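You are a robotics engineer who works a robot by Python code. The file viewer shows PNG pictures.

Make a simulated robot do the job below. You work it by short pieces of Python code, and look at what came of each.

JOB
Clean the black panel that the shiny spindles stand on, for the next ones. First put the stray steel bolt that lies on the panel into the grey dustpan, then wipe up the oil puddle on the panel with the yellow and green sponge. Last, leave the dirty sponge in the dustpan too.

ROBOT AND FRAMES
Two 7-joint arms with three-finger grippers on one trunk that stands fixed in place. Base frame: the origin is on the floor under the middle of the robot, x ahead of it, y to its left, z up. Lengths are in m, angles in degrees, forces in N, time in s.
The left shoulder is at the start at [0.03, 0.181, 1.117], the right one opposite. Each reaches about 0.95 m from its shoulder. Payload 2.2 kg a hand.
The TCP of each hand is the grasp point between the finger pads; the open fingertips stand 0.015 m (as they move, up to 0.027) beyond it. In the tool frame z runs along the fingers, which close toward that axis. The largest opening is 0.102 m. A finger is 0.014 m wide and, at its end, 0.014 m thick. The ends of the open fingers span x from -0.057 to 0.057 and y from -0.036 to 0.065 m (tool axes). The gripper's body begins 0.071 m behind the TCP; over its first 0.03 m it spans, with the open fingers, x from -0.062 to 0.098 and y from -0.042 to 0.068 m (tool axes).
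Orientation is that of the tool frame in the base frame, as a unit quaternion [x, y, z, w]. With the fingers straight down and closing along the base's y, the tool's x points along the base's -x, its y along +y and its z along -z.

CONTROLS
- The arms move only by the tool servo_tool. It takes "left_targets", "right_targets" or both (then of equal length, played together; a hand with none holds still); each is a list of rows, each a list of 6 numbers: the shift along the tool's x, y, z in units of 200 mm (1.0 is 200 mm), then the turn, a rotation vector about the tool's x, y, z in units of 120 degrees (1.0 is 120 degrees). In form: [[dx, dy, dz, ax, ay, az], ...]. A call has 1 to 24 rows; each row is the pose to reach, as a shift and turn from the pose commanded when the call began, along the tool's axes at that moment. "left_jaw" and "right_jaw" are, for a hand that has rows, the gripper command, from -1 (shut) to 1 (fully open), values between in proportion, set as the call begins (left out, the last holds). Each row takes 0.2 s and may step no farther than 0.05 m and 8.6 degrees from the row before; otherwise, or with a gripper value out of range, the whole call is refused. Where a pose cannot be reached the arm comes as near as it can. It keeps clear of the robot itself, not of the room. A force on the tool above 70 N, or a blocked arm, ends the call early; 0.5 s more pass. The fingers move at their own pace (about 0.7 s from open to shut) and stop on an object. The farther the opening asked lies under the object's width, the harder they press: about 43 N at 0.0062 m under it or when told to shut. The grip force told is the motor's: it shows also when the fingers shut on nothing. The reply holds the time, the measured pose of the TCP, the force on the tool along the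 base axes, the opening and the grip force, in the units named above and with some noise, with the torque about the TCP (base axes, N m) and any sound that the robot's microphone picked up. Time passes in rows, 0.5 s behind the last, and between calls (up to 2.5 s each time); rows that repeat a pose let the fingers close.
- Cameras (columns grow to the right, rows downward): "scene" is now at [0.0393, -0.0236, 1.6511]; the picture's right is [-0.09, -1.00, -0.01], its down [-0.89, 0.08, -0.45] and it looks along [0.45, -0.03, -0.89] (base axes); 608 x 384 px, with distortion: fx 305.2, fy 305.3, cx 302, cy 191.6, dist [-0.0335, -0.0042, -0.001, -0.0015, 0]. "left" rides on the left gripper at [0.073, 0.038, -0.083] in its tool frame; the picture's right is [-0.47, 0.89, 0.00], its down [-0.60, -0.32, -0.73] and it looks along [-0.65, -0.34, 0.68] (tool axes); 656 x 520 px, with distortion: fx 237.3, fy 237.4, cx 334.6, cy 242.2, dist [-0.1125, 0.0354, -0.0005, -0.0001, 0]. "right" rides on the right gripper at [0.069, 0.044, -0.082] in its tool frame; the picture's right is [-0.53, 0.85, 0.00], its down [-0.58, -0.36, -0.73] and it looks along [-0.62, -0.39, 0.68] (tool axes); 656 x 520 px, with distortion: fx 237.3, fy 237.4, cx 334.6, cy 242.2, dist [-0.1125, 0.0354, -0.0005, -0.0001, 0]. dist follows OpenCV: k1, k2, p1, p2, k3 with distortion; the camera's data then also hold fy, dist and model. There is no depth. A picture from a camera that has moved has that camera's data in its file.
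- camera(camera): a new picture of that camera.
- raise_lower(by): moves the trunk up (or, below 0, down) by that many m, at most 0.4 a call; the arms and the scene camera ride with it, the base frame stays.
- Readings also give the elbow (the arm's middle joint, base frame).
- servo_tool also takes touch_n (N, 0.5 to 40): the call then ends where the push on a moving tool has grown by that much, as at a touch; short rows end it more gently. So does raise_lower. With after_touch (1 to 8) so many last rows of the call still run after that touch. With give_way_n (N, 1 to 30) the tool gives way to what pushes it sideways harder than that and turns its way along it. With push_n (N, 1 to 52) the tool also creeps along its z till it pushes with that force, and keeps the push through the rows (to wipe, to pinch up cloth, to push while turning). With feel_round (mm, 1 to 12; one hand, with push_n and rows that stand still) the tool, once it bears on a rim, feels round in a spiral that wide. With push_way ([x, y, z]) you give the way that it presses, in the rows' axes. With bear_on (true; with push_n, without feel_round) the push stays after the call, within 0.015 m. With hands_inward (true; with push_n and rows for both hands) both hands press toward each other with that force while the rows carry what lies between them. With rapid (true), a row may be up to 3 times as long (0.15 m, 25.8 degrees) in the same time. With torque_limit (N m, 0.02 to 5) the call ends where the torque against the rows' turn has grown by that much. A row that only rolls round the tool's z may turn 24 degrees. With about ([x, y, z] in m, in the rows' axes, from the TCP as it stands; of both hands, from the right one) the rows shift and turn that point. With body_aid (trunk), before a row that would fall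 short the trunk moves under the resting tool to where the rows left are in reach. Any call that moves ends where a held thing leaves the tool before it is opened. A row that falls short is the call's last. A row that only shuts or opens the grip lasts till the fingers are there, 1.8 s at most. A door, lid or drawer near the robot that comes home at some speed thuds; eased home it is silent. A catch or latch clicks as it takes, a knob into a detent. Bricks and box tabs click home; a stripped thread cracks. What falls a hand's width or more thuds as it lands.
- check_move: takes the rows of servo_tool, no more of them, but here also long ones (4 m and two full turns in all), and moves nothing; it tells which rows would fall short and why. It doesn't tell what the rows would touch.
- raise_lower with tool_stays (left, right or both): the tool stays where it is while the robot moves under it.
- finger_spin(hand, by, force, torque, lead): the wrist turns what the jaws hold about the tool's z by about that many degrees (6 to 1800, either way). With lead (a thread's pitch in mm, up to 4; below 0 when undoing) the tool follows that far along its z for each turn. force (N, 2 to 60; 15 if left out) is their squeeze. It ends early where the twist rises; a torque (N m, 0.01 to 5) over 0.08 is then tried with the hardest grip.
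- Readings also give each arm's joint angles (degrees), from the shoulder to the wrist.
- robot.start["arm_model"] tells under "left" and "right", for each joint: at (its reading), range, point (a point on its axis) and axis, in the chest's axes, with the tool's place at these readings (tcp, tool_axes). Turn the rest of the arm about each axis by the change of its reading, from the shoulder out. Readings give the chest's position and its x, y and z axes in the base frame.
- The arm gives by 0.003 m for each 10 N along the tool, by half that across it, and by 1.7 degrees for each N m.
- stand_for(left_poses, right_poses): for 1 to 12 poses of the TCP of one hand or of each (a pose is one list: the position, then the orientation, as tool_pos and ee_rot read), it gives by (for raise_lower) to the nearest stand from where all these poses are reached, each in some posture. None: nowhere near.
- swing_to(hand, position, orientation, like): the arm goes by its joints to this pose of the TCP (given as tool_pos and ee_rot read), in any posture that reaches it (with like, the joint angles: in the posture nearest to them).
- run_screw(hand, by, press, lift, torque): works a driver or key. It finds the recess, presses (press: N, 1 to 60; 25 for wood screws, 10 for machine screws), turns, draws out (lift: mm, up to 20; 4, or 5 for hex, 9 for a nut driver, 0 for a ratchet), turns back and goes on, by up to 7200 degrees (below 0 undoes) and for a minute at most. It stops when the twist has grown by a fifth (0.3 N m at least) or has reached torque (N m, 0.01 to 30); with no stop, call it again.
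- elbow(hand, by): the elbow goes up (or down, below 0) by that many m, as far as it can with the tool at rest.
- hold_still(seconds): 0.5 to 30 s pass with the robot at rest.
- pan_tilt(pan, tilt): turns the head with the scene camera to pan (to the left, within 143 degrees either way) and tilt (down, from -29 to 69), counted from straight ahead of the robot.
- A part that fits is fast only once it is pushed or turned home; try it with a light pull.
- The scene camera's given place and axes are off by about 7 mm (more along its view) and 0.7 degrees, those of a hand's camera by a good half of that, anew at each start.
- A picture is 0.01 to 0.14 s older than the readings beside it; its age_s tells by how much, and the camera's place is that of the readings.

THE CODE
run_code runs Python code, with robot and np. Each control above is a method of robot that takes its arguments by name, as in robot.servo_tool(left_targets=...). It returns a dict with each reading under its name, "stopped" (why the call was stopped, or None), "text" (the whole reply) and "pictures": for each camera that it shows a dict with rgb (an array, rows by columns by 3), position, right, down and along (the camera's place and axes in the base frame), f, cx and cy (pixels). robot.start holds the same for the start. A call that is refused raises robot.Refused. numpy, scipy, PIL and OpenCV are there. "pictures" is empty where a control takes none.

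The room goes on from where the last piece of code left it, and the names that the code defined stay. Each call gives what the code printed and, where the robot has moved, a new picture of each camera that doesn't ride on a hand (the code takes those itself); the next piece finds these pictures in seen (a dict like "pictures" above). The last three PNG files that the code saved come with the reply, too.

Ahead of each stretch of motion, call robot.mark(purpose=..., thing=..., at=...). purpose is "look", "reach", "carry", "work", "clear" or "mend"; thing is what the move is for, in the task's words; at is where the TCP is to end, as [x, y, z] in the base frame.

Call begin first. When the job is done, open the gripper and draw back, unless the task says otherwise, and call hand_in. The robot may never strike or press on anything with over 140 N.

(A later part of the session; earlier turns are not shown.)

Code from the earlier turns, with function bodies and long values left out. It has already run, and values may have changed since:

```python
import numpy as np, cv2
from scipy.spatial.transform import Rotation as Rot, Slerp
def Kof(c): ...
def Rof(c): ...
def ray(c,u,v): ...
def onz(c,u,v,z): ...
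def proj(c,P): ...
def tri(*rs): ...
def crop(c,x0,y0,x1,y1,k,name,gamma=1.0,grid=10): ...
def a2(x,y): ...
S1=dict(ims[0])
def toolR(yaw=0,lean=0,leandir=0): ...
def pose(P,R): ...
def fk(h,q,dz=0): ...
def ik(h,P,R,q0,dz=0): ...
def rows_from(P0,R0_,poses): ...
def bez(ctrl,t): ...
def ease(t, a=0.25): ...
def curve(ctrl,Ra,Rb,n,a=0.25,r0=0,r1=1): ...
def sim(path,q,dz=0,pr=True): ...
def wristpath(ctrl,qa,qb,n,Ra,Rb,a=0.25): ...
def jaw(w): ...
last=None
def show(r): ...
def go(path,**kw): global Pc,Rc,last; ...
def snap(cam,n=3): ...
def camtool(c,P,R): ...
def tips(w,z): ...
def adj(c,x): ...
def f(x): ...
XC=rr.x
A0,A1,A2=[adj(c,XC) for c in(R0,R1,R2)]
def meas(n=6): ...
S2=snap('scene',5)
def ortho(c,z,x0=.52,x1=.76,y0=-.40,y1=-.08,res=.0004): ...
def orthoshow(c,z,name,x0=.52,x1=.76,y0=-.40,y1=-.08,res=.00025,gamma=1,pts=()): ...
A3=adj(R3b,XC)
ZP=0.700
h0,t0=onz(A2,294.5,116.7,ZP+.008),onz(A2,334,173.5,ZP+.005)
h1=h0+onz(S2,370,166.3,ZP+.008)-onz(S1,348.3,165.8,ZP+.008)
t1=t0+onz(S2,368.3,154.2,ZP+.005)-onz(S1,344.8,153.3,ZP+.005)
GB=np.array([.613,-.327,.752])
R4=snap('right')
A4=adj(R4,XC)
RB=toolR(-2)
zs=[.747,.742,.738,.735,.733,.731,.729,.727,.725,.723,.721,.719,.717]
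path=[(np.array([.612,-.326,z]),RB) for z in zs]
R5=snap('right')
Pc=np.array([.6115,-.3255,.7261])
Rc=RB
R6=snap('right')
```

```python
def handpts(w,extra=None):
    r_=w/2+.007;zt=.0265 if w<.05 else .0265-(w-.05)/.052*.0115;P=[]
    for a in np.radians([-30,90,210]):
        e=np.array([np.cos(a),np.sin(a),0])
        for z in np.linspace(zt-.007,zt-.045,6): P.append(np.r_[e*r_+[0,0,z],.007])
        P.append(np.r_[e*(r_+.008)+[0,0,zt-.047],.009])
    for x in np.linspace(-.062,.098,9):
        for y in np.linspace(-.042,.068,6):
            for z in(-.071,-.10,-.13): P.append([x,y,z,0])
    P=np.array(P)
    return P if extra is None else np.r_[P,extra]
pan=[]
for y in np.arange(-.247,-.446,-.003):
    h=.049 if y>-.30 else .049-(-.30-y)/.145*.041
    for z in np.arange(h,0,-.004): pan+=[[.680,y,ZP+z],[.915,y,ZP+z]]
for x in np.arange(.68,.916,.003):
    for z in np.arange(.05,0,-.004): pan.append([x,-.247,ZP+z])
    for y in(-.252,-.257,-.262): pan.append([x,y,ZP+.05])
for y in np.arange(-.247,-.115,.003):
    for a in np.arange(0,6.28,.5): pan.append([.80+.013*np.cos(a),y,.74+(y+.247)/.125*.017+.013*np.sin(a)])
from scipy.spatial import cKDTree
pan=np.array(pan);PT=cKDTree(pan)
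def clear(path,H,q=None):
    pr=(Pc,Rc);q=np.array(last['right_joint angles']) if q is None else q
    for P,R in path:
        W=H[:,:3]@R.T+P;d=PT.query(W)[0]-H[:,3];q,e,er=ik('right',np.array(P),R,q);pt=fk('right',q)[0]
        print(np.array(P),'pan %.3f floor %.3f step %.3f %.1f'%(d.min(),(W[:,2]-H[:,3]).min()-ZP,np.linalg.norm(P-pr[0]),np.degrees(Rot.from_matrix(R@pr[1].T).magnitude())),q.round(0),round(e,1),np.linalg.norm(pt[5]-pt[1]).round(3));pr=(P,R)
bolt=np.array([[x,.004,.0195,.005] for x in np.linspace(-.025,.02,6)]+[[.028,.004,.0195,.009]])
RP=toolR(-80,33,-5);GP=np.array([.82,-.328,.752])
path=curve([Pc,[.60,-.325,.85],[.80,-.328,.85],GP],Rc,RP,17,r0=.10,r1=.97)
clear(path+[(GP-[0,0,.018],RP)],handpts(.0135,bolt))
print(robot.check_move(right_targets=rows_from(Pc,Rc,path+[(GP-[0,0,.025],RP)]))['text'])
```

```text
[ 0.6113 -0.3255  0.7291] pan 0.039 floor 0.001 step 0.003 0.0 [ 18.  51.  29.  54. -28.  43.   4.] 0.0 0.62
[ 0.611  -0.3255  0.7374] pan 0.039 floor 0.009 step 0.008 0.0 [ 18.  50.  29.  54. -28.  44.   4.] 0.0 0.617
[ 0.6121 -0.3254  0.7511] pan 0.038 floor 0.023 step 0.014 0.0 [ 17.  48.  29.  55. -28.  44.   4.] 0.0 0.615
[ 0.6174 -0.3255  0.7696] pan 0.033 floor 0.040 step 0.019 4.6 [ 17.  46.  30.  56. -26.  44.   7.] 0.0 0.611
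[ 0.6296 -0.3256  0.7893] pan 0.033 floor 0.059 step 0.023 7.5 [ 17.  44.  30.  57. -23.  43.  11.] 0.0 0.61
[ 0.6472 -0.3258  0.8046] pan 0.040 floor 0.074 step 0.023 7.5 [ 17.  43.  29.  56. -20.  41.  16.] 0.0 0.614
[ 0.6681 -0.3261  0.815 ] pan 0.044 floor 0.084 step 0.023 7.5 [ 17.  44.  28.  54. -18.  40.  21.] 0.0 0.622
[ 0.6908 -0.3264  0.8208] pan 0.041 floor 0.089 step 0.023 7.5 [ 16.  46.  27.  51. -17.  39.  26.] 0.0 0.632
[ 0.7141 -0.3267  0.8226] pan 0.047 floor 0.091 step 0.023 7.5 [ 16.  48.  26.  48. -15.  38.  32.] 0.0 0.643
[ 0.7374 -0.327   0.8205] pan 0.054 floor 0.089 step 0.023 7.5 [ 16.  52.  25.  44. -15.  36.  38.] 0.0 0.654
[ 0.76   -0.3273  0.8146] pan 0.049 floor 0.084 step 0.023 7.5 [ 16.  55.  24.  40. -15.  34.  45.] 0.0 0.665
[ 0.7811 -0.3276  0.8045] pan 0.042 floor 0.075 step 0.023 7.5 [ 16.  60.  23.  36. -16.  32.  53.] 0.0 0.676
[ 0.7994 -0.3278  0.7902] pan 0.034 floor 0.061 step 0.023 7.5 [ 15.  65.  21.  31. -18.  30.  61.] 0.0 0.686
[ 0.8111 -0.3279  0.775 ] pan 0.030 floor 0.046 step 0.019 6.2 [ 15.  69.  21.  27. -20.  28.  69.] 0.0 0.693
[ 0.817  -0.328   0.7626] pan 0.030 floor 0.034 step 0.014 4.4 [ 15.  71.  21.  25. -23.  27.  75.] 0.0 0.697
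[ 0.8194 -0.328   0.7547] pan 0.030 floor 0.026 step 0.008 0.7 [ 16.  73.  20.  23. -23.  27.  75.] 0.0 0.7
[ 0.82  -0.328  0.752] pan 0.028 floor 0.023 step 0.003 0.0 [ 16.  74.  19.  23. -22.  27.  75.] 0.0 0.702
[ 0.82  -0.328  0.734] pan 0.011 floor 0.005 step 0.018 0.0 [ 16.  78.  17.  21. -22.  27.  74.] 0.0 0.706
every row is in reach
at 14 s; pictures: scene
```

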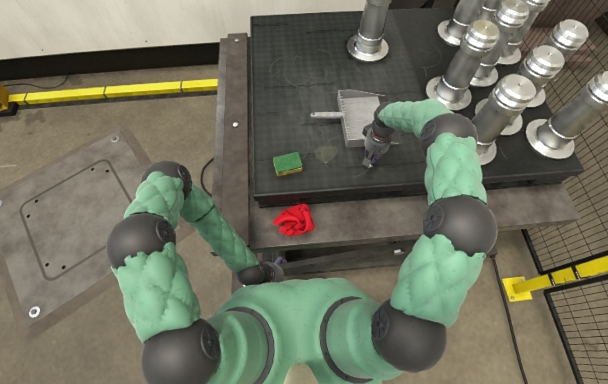

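```python
RP=toolR(-86,32,-5);GP=np.array([.817,-.334,.750])
path=curve([Pc,[.60,-.325,.85],[.80,-.334,.85],GP],Rc,RP,17,r0=.08,r1=.99)
clear(path[5:8]+[path[-1],(GP-[0,0,.02],RP)],handpts(.0135,bolt))
robot.mark(purpose='carry',thing='stray steel bolt into the grey dustpan',at=[.817,-.334,.732])
r=go(path)
R7=snap('right');crop(R7,0,0,656,520,2,'r.png',1.0,40)
```

```text
[ 0.6469 -0.3271  0.8044] pan 0.040 floor 0.074 step 0.086 21.9 [ 17.  43.  29.  56. -20.  41.  17.] 0.0 0.614
[ 0.6677 -0.328   0.8148] pan 0.044 floor 0.084 step 0.023 7.7 [ 17.  44.  28.  53. -18.  41.  22.] 0.0 0.623
[ 0.6903 -0.329   0.8206] pan 0.042 floor 0.090 step 0.023 7.7 [ 17.  46.  27.  51. -16.  40.  28.] 0.0 0.634
[ 0.817 -0.334  0.75 ] pan 0.032 floor 0.022 step 0.145 51.7 [ 16.  75.  18.  23. -21.  28.  80.] 0.0 0.703
[ 0.817 -0.334  0.73 ] pan 0.012 floor 0.002 step 0.020 0.0 [ 17.  79.  15.  21. -21.  28.  79.] 0.0 0.708
stopped None
  clock 17.8
  right_tool_pos [0.8188, -0.3362, 0.7511]
  right_ee_rot [0.654, 0.704, 0.173, 0.216]
  right_ft_force [-0.1, 0.2, -0.3]
  right_moment [-0.01, 0.03, -0.03]
  right_grip_width 0.0135
  right_grip_force 20.0
  right_joint angles [15.5, 72.4, 20.2, 23.8, -22.8, 27.6, 81.1]
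  chest position [0.0035, -0.0125, 1.1165]
  * right joints allow a turn about the tool's z of [90.0, -250.0]
  * stops so far 1
at 18 s; pictures: scene, r.png
```

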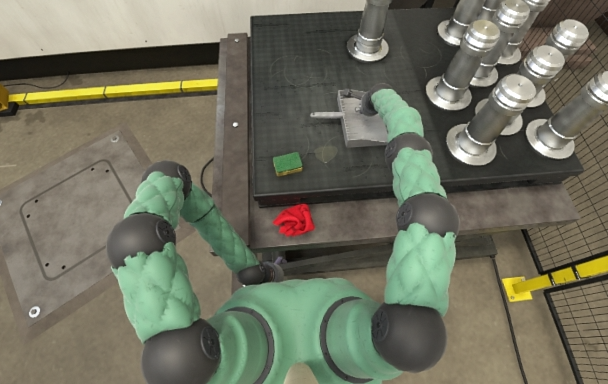

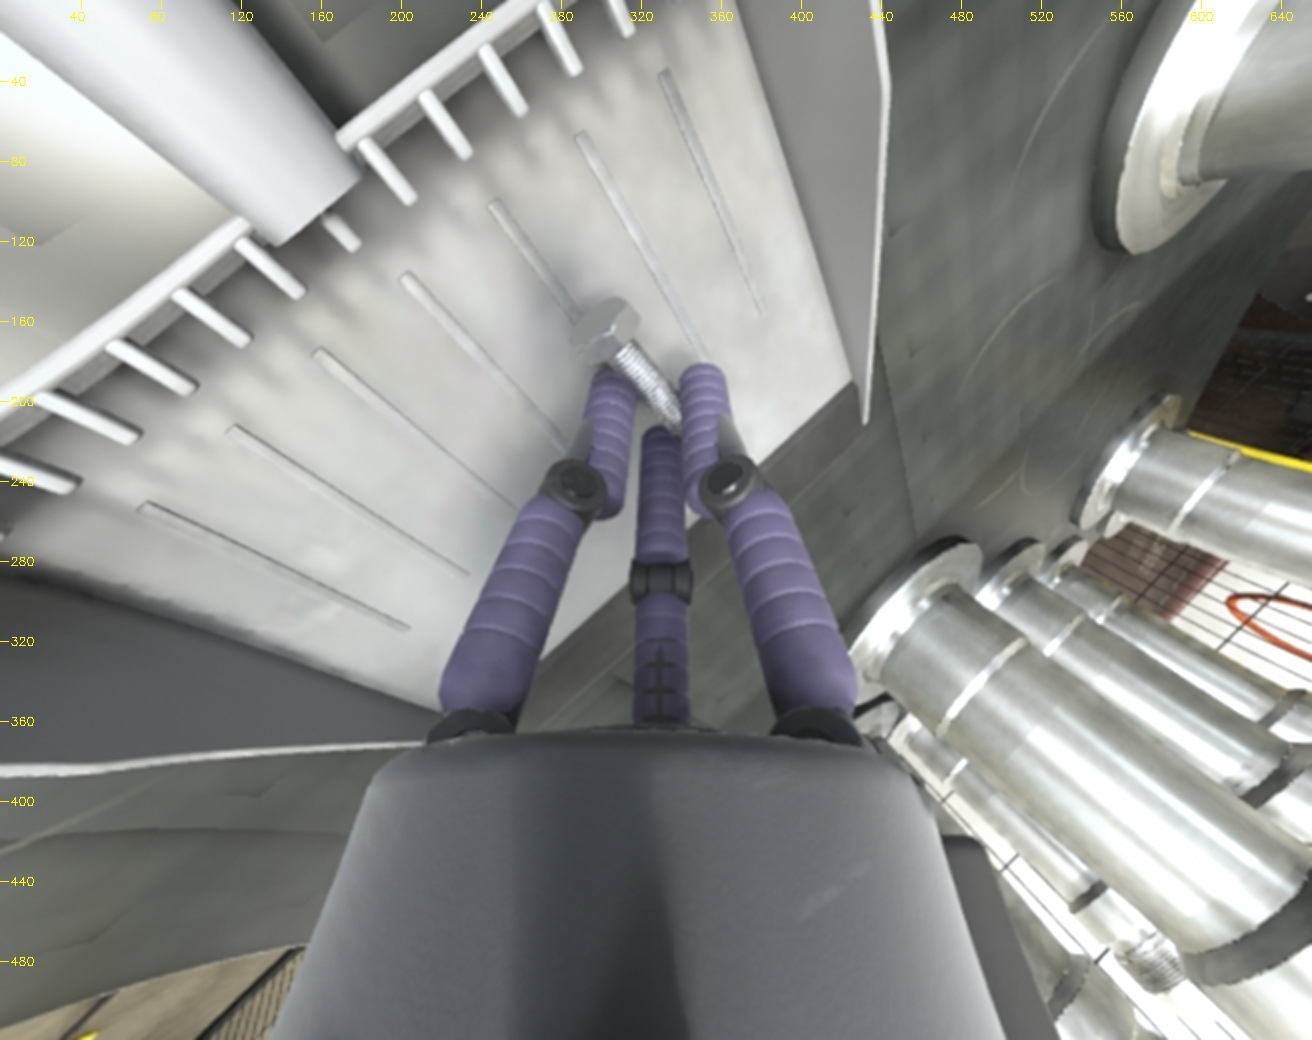

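```python
zs=[.745,.740,.737,.735,.733,.731,.729,.727,.725,.723]
r=go([(np.array([GP[0],GP[1],z]),RP) for z in zs],touch_n=2.0)
R8=snap('right');crop(R8,0,0,656,520,2,'r.png',1.0,40)
```

```text
stopped stopped in row 7 (right hand): the force on the tool changed by as much as was asked; the commanded pose now lies on the row's line, as far along as the tool got
  clock 19.8
  right_tool_pos [0.8181, -0.3366, 0.7339]
  right_ee_rot [0.657, 0.701, 0.172, 0.216]
  right_ft_force [-0.2, 0.3, 1.3]
  right_moment [-0.01, 0.02, 0.03]
  right_grip_width 0.0135
  right_grip_force 19.7
  right_joint angles [15.9, 75.9, 18.4, 22.1, -22.6, 27.7, 81.1]
  chest position [0.0034, -0.0123, 1.1165]
  * right joints allow a turn about the tool's z of [90.0, -250.0]
  * stops so far 1
  * stopped in row 7 (right hand) the force on the tool changed by as much as was asked; the commanded pose now lies on the row's line, as far along as the tool got
at 20 s; pictures: scene, r.png
```

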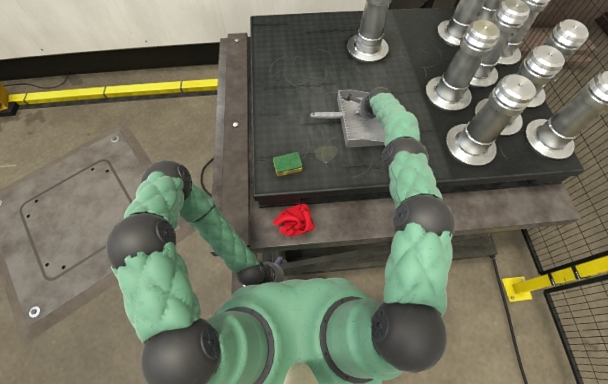

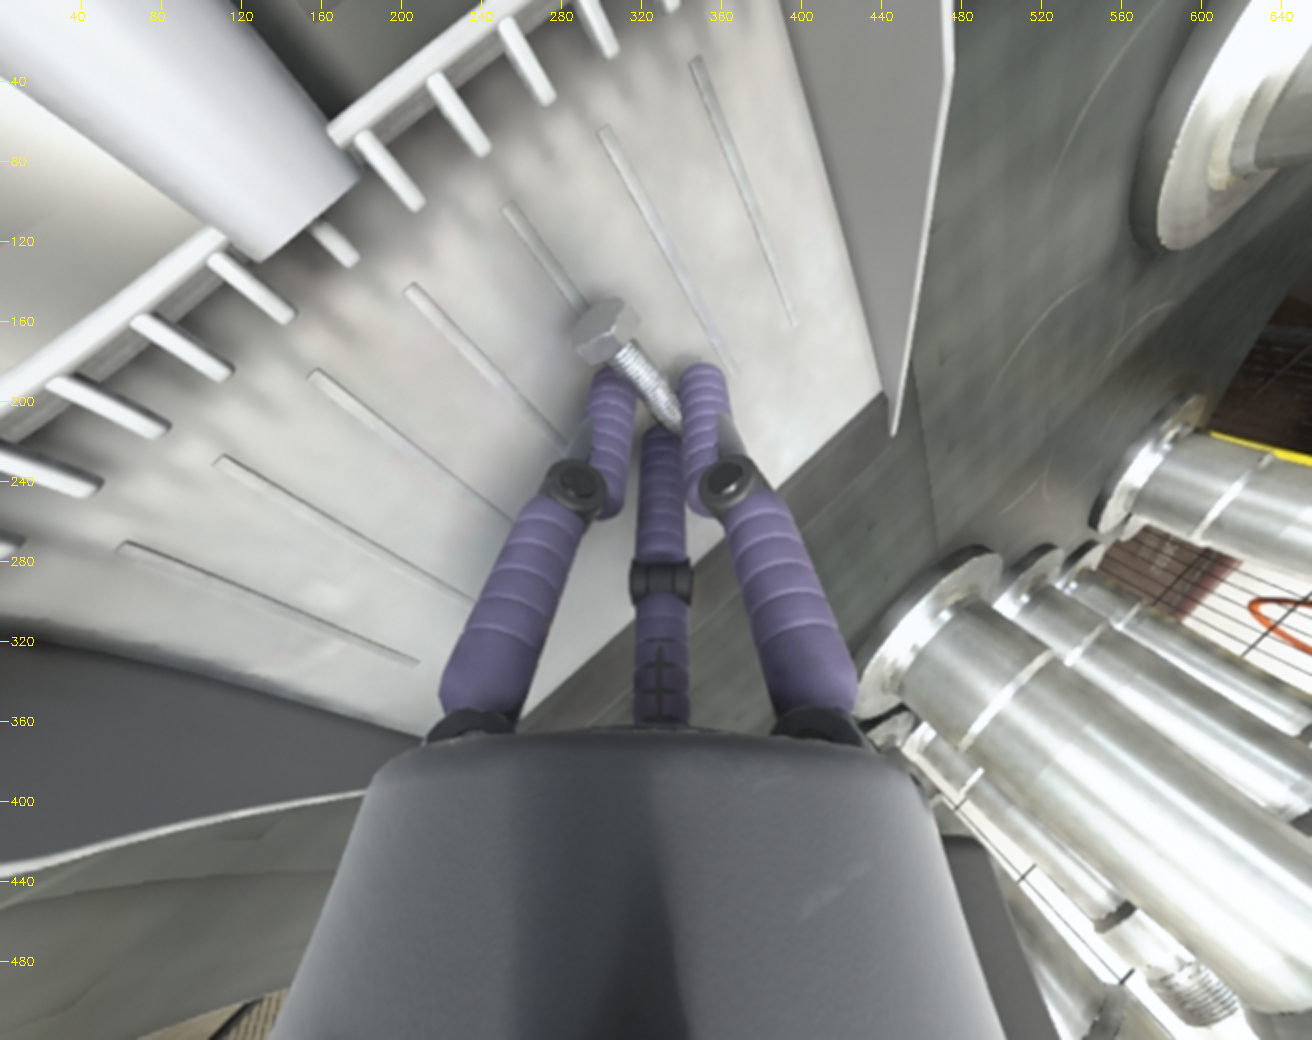

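```python
Rc=RP;back=-RP[:,2]
P0=Pc.copy()
path=[(P0+[0,0,.003],Rc),(P0+[0,0,.0035],Rc),(P0+[0,0,.004]+back*.002,Rc),(P0+[0,0,.004]+back*.012,Rc),(P0+[0,0,.006]+back*.03,Rc),(P0+[0,0,.01]+back*.045,Rc)]
robot.mark(purpose='clear',thing='stray steel bolt',at=[float(x) for x in path[-1][0]])
r=go(path,right_jaw=jaw(.034))
R9=snap('right');crop(R9,0,0,656,520,2,'r.png',1.0,40)
S3=snap('scene',5)
off=onz(A3,367.3,243,ZP)-onz(S1,346,147,ZP);print('off pan corner',off)
off2=onz(A2,422.5,95.5,ZP)-onz(S1,325.2,162,ZP);print('off puddle',off2)
for (u,v) in[(272,157),(297.7,150.6),(302,165.6),(276,171.5)]: print(onz(S1,u,v,.732))
for (u,v) in[(276,176.3),(302,170.3)]: print('bottom',onz(S1,u,v,ZP))
print('hand: far right bottom',onz(A2,587,67,ZP),onz(A2,592,0,ZP))
orthoshow(S3,.732,'a.png',.55,.72,-.22,.08,.00025)
```

```text
stopped None
  clock 21.5
  right_tool_pos [0.7935, -0.3335, 0.7832]
  right_ee_rot [0.657, 0.701, 0.172, 0.216]
  right_ft_force [-0.3, -0.4, 0.1]
  right_moment [0.02, 0.04, 0.02]
  right_grip_width 0.0315
  right_grip_force 0.0
  right_joint angles [15.0, 58.2, 31.2, 31.5, -27.5, 24.1, 87.1]
  chest position [0.0035, -0.0125, 1.1165]
  * right joints allow a turn about the tool's z of [90.0, -260.0]
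  * stops so far 1
off pan corner [-0.0093 -0.0109 -0.    ]
off puddle [-0.0086 -0.0068  0.    ]
[0.6505 0.04   0.732 ]
[ 0.6692 -0.0539  0.732 ]
[ 0.6044 -0.0638  0.732 ]
[0.5889 0.0287 0.732 ]
bottom [0.5882 0.0315 0.7   ]
bottom [ 0.6043 -0.0635  0.7   ]
hand: far right bottom [ 0.6543 -0.0616  0.7   ] [ 0.6207 -0.0694  0.7   ]
at 21 s; pictures: scene, r.png, a.png
```

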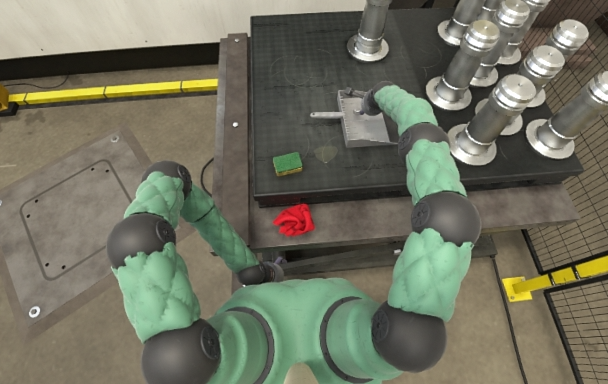

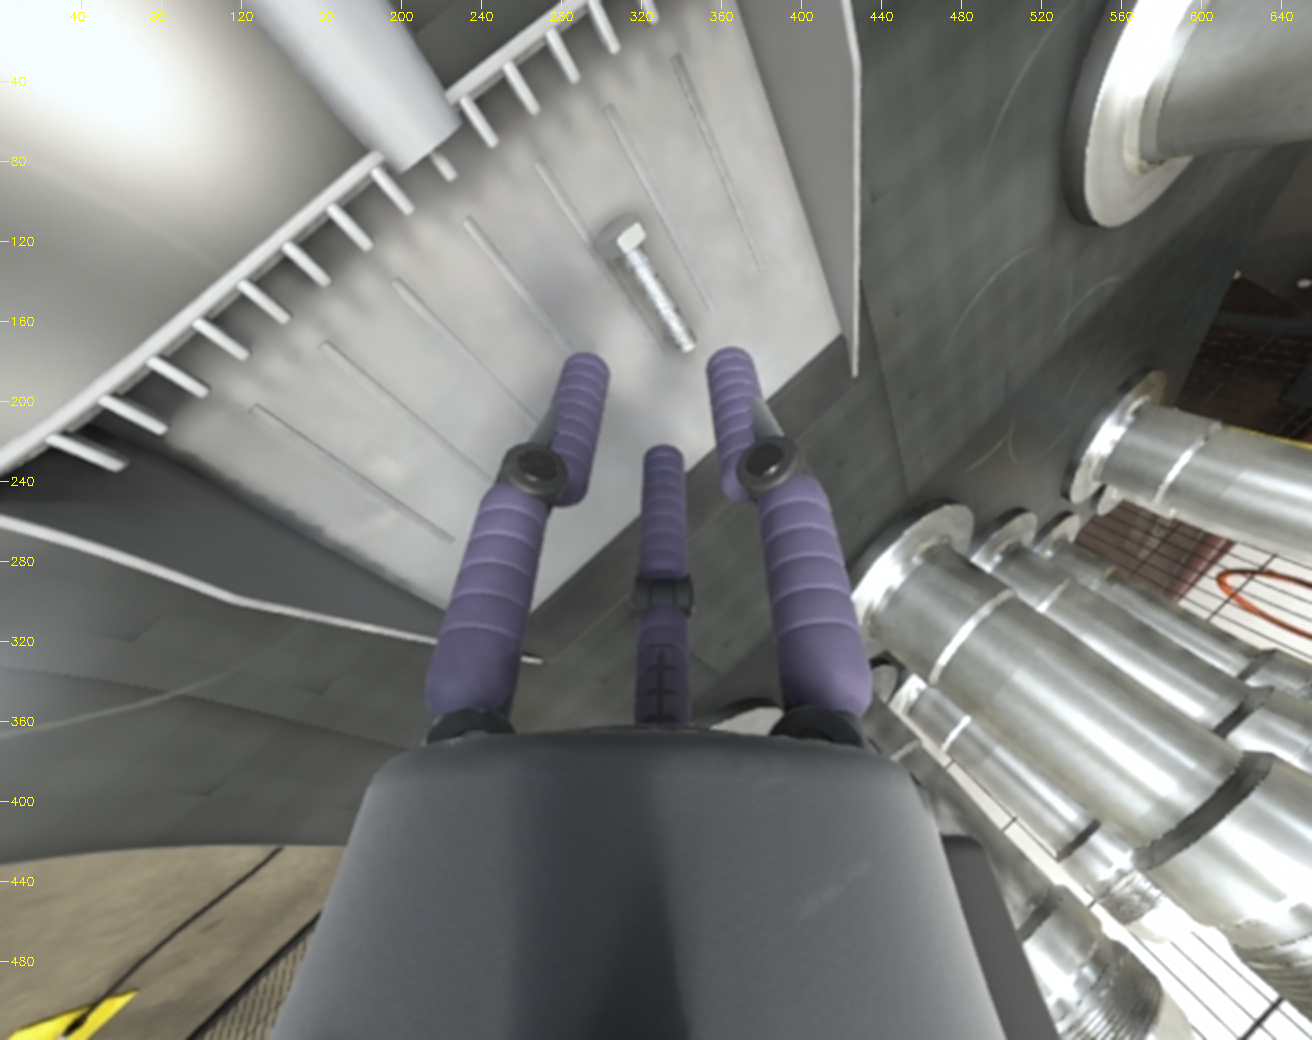

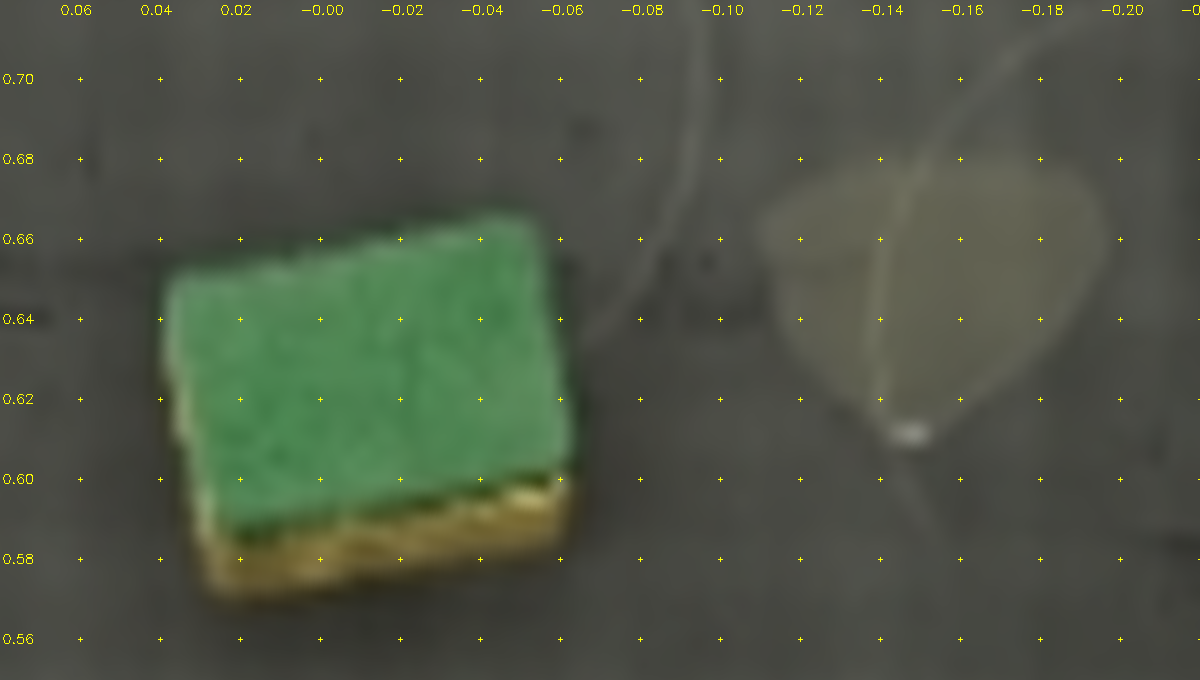

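```python
A9=adj(R9,XC);print('bolt in pan',onz(A9,311,118,.713),onz(A9,344,173,.71))
GS=np.array([.617,-.012,.785]);RS=toolR(10)
path=curve([Pc,[.75,-.325,.87],[.625,-.05,.86],GS],Rc,RS,17,r0=.0,r1=1.)
clear(path,handpts(.1))
ck=robot.check_move(right_targets=rows_from(Pc,Rc,path+[(GS-[0,0,.06],RS)]))['text'];print(ck)
H=handpts(.1);mn=min((PT.query(H[:,:3]@R.T+P)[0]-H[:,3]).min() for P,R in path);print(mn)
if ck.startswith('every') and mn>.02:
    robot.mark(purpose='reach',thing='yellow and green sponge',at=[.617,-.012,.73])
    r=go(path,right_jaw=1)
    R10=snap('right');A10=adj(R10,XC);crop(R10,0,0,656,520,2,'r.png',1.0,40)
    orthoshow(A10,.732,'a.png',.53,.71,-.12,.08,.0002,pts=Pc+tips(.0996,0)@Rc.T)
```

```text
bolt in pan [ 0.8389 -0.3051  0.713 ] [ 0.8401 -0.3581  0.71  ]
[ 0.7926 -0.334   0.7854] pan 0.021 floor 0.052 step 0.004 0.9 [ 16.  60.  29.  31. -25.  25.  83.] 0.0 0.673
[ 0.787  -0.3311  0.7947] pan 0.024 floor 0.061 step 0.011 2.8 [ 16.  57.  29.  34. -24.  25.  80.] 0.0 0.667
[ 0.7769 -0.3223  0.8077] pan 0.029 floor 0.074 step 0.019 4.6 [ 15.  54.  31.  37. -23.  26.  75.] 0.0 0.658
[ 0.7625 -0.3049  0.8211] pan 0.037 floor 0.087 step 0.026 6.5 [ 14.  49.  32.  42. -22.  26.  69.] 0.0 0.645
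[ 0.7458 -0.2804  0.832 ] pan 0.048 floor 0.098 step 0.032 7.8 [ 12.  46.  33.  46. -21.  27.  64.] 0.0 0.631
[ 0.7296 -0.2537  0.8388] pan 0.059 floor 0.106 step 0.032 7.8 [ 10.  43.  34.  50. -21.  29.  58.] 0.0 0.62
[ 0.7141 -0.2261  0.8429] pan 0.073 floor 0.110 step 0.032 7.8 [  8.  41.  34.  52. -22.  31.  54.] 0.0 0.61
[ 0.6992 -0.198   0.8446] pan 0.080 floor 0.113 step 0.032 7.8 [  5.  40.  35.  55. -22.  33.  49.] 0.0 0.603
[ 0.6848 -0.1695  0.8442] pan 0.085 floor 0.115 step 0.032 7.8 [  3.  40.  35.  56. -23.  35.  45.] 0.0 0.598
[ 0.6709 -0.1408  0.8419] pan 0.098 floor 0.114 step 0.032 7.8 [  0.  41.  35.  57. -24.  37.  41.] 0.0 0.595
[ 0.6575 -0.1122  0.8375] pan 0.110 floor 0.112 step 0.032 7.8 [ -3.  42.  35.  57. -24.  39.  37.] 0.0 0.595
[ 0.6448 -0.0838  0.8306] pan 0.110 floor 0.107 step 0.032 7.8 [ -5.  44.  34.  57. -25.  42.  33.] 0.0 0.596
[ 0.633  -0.0561  0.8206] pan 0.116 floor 0.100 step 0.032 7.8 [ -8.  47.  34.  56. -25.  44.  30.] 0.0 0.601
[ 0.6243 -0.0344  0.8087] pan 0.126 floor 0.090 step 0.026 6.5 [-10.  50.  33.  55. -26.  46.  26.] 0.0 0.607
[ 0.6194 -0.0206  0.797 ] pan 0.134 floor 0.080 step 0.019 4.6 [-11.  53.  32.  54. -26.  48.  23.] 0.0 0.613
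[ 0.6174 -0.0138  0.7883] pan 0.138 floor 0.072 step 0.011 2.8 [-12.  55.  31.  52. -26.  48.  22.] 0.0 0.618
[ 0.617 -0.012  0.785] pan 0.139 floor 0.070 step 0.004 0.9 [-12.  56.  31.  52. -26.  49.  21.] 0.0 0.62
every row is in reach
0.020625969982569867
stopped None
  clock 25.3
  right_tool_pos [0.6158, -0.0093, 0.7866]
  right_ee_rot [-0.084, 0.996, 0.002, 0.0]
  right_ft_force [0.9, -0.5, -0.1]
  right_moment [-0.01, -0.02, 0.0]
  right_grip_width 0.0997
  right_grip_force 0.1
  right_joint angles [-13.0, 55.3, 31.2, 52.3, -26.7, 49.0, 22.4]
  chest position [0.0033, -0.011, 1.1169]
  * right joints allow a turn about the tool's z of [150.0, -190.0]
  * stops so far 1
at 25 s; pictures: scene, r.png, a.png
```

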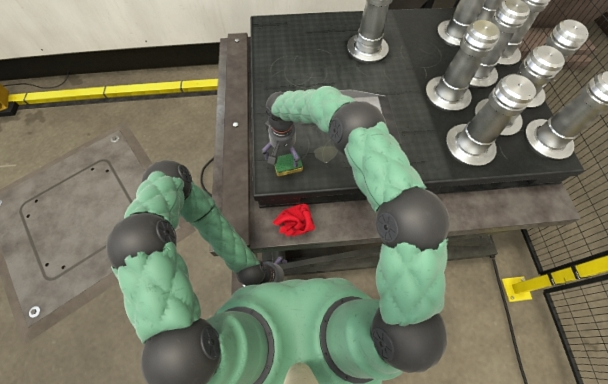

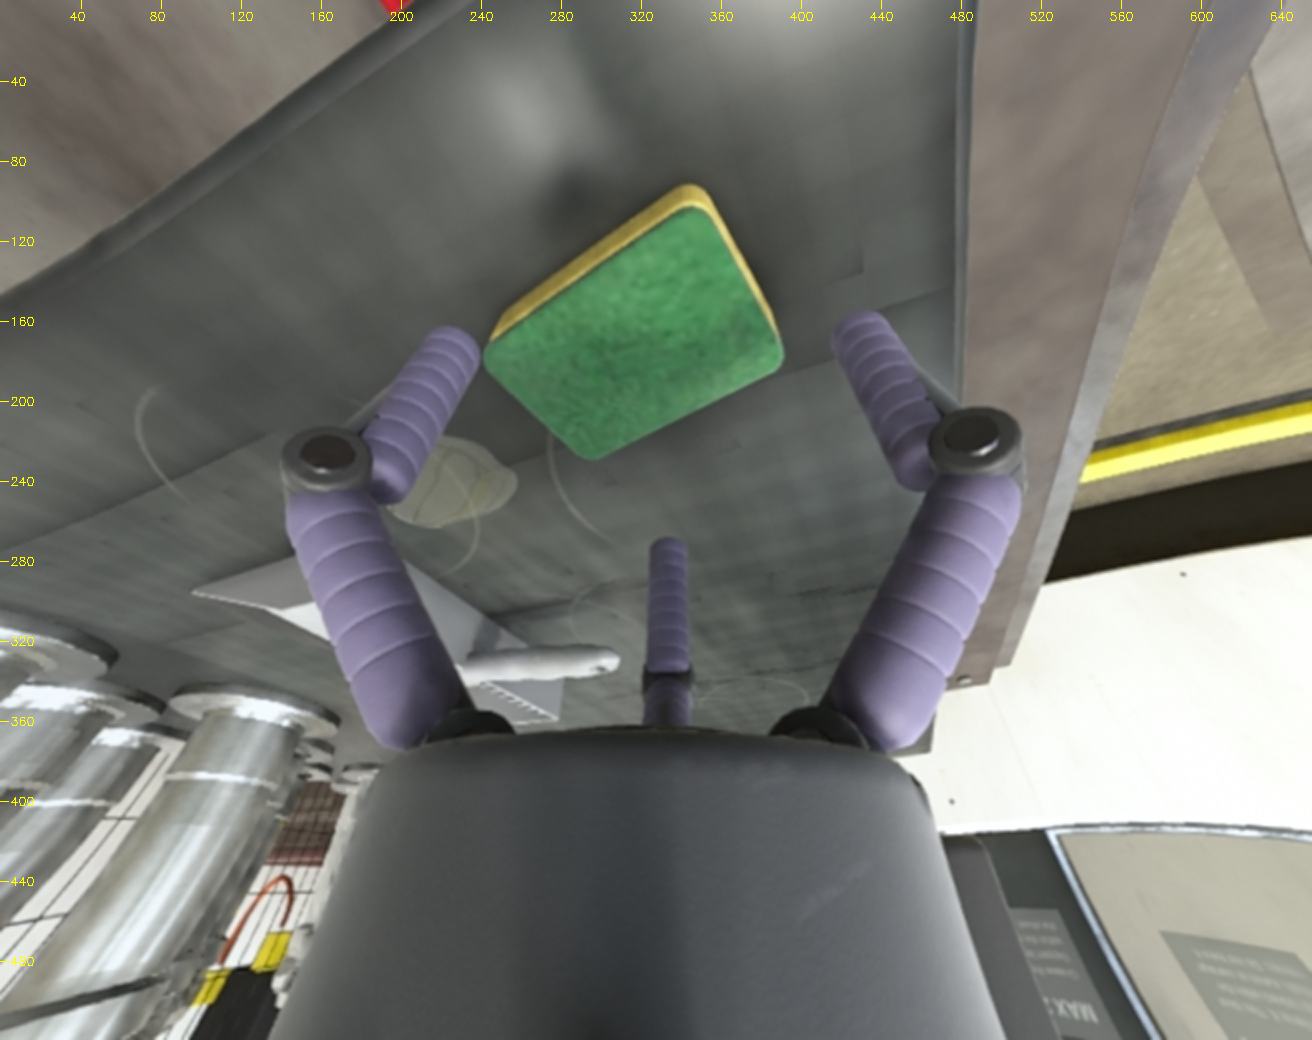

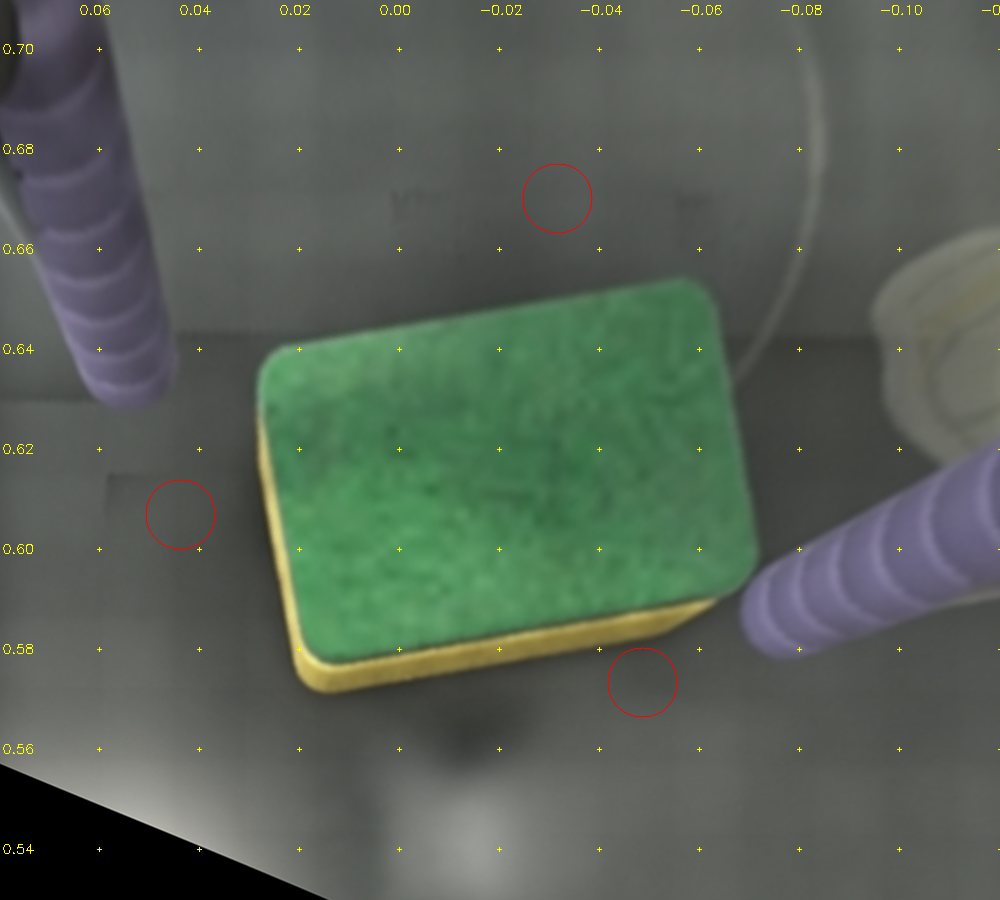

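```python
Pm,Rm=meas(2);print(Pm)
Pc=Pm
GS=np.array([.614,-.014,.731])
r=go(curve([Pc,GS+[0,0,.035],GS],Rc,RS,6))
R11=snap('right');A11=adj(R11,XC);crop(R11,0,0,656,520,2,'r.png',1.0,40)
Pm,Rm=meas(2);print(Pm)
orthoshow(A11,.732,'a.png',.53,.71,-.12,.08,.0002,pts=Pm+tips(.0996,0)@Rm.T)
```

```text
[ 0.6158 -0.0105  0.7878]
stopped None
  clock 27.0
  right_tool_pos [0.6141, -0.0133, 0.7311]
  right_ee_rot [-0.083, 0.997, 0.003, 0.0]
  right_ft_force [-0.4, 0.6, -0.3]
  right_moment [0.03, 0.0, -0.01]
  right_grip_width 0.0997
  right_grip_force 0.1
  right_joint angles [-10.8, 61.6, 31.5, 49.0, -28.6, 45.5, 22.8]
  chest position [0.0033, -0.011, 1.1169]
  * right joints allow a turn about the tool's z of [150.0, -190.0]
  * stops so far 1
[ 0.613  -0.0128  0.7301]
at 27 s; pictures: scene, r.png, a.png
```

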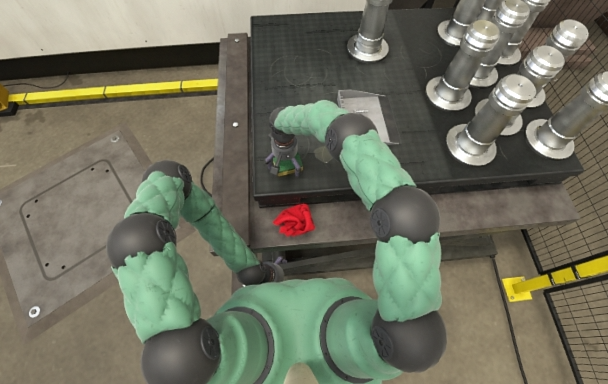

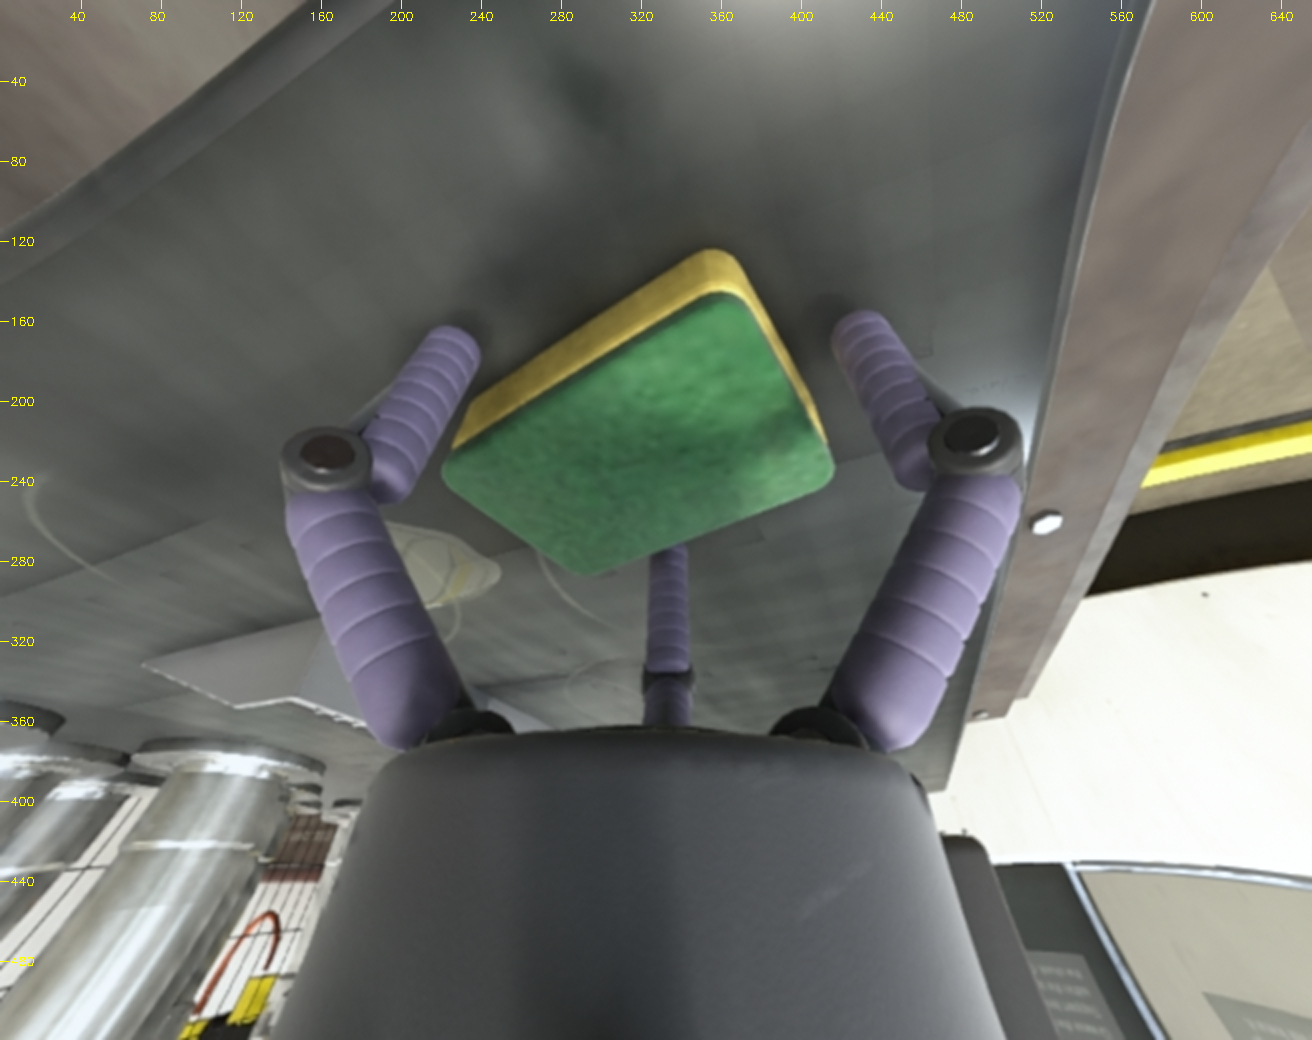

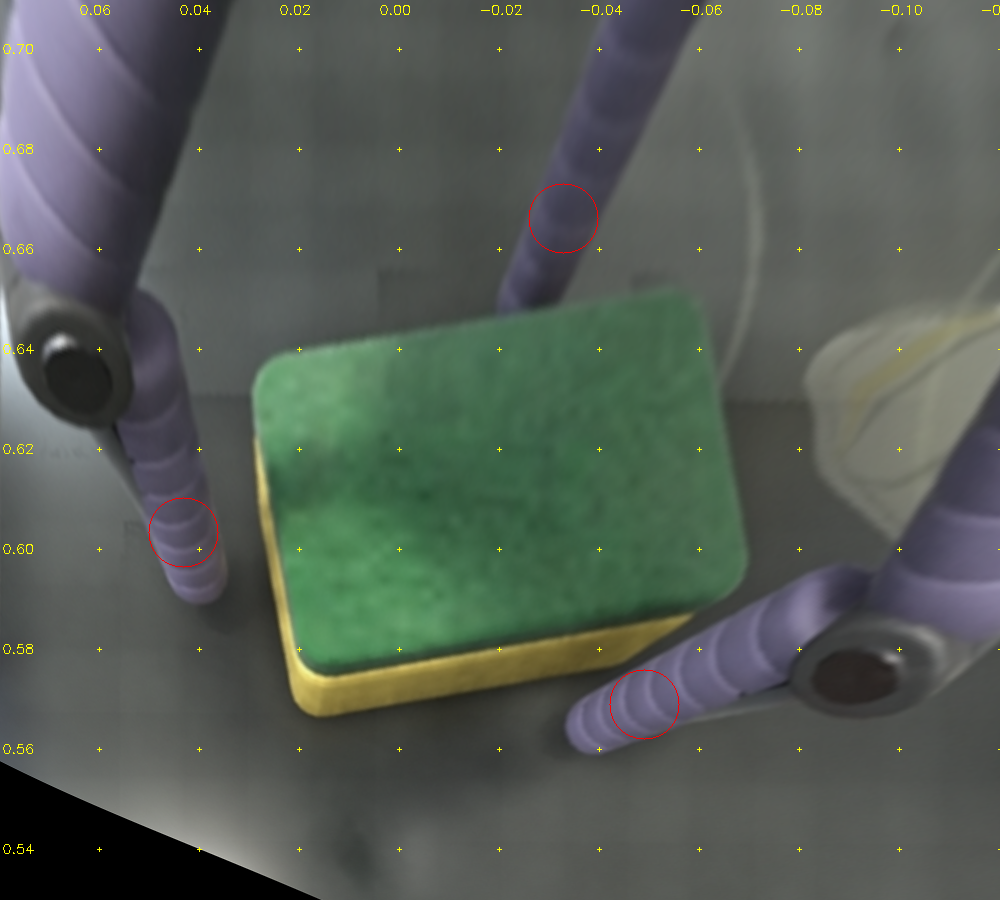

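```python
r=go([(Pc,Rc)]*2,right_jaw=jaw(.068))
R12=snap('right');A12=adj(R12,XC);crop(R12,120,80,540,360,3,'r.png',1.0,40)
Pm,Rm=meas(2);print(Pm)
orthoshow(A12,.732,'a.png',.53,.71,-.12,.08,.0002,pts=Pm+tips(r['right_grip_width'],0)@Rm.T)
orthoshow(A2,.701,'b.png',.58,.74,-.28,-.08,.0002)
```

```text
stopped None
  clock 28.0
  right_tool_pos [0.6138, -0.0129, 0.7314]
  right_ee_rot [-0.088, 0.996, 0.003, 0.0]
  right_ft_force [0.2, 0.1, 2.0]
  right_moment [0.0, 0.01, 0.0]
  right_grip_width 0.0668
  right_grip_force 4.1
  right_joint angles [-10.9, 61.6, 31.4, 49.0, -28.5, 45.5, 22.2]
  chest position [0.0031, -0.011, 1.1169]
  * left_mean force [-0.07, 0.12, 0.1]
  * right_mean force [0.1, 0.1, 1.22]
  * right joints allow a turn about the tool's z of [150.0, -190.0]
  * stops so far 1
[ 0.6132 -0.0118  0.73  ]
at 28 s; pictures: scene, r.png, a.png, b.png
```

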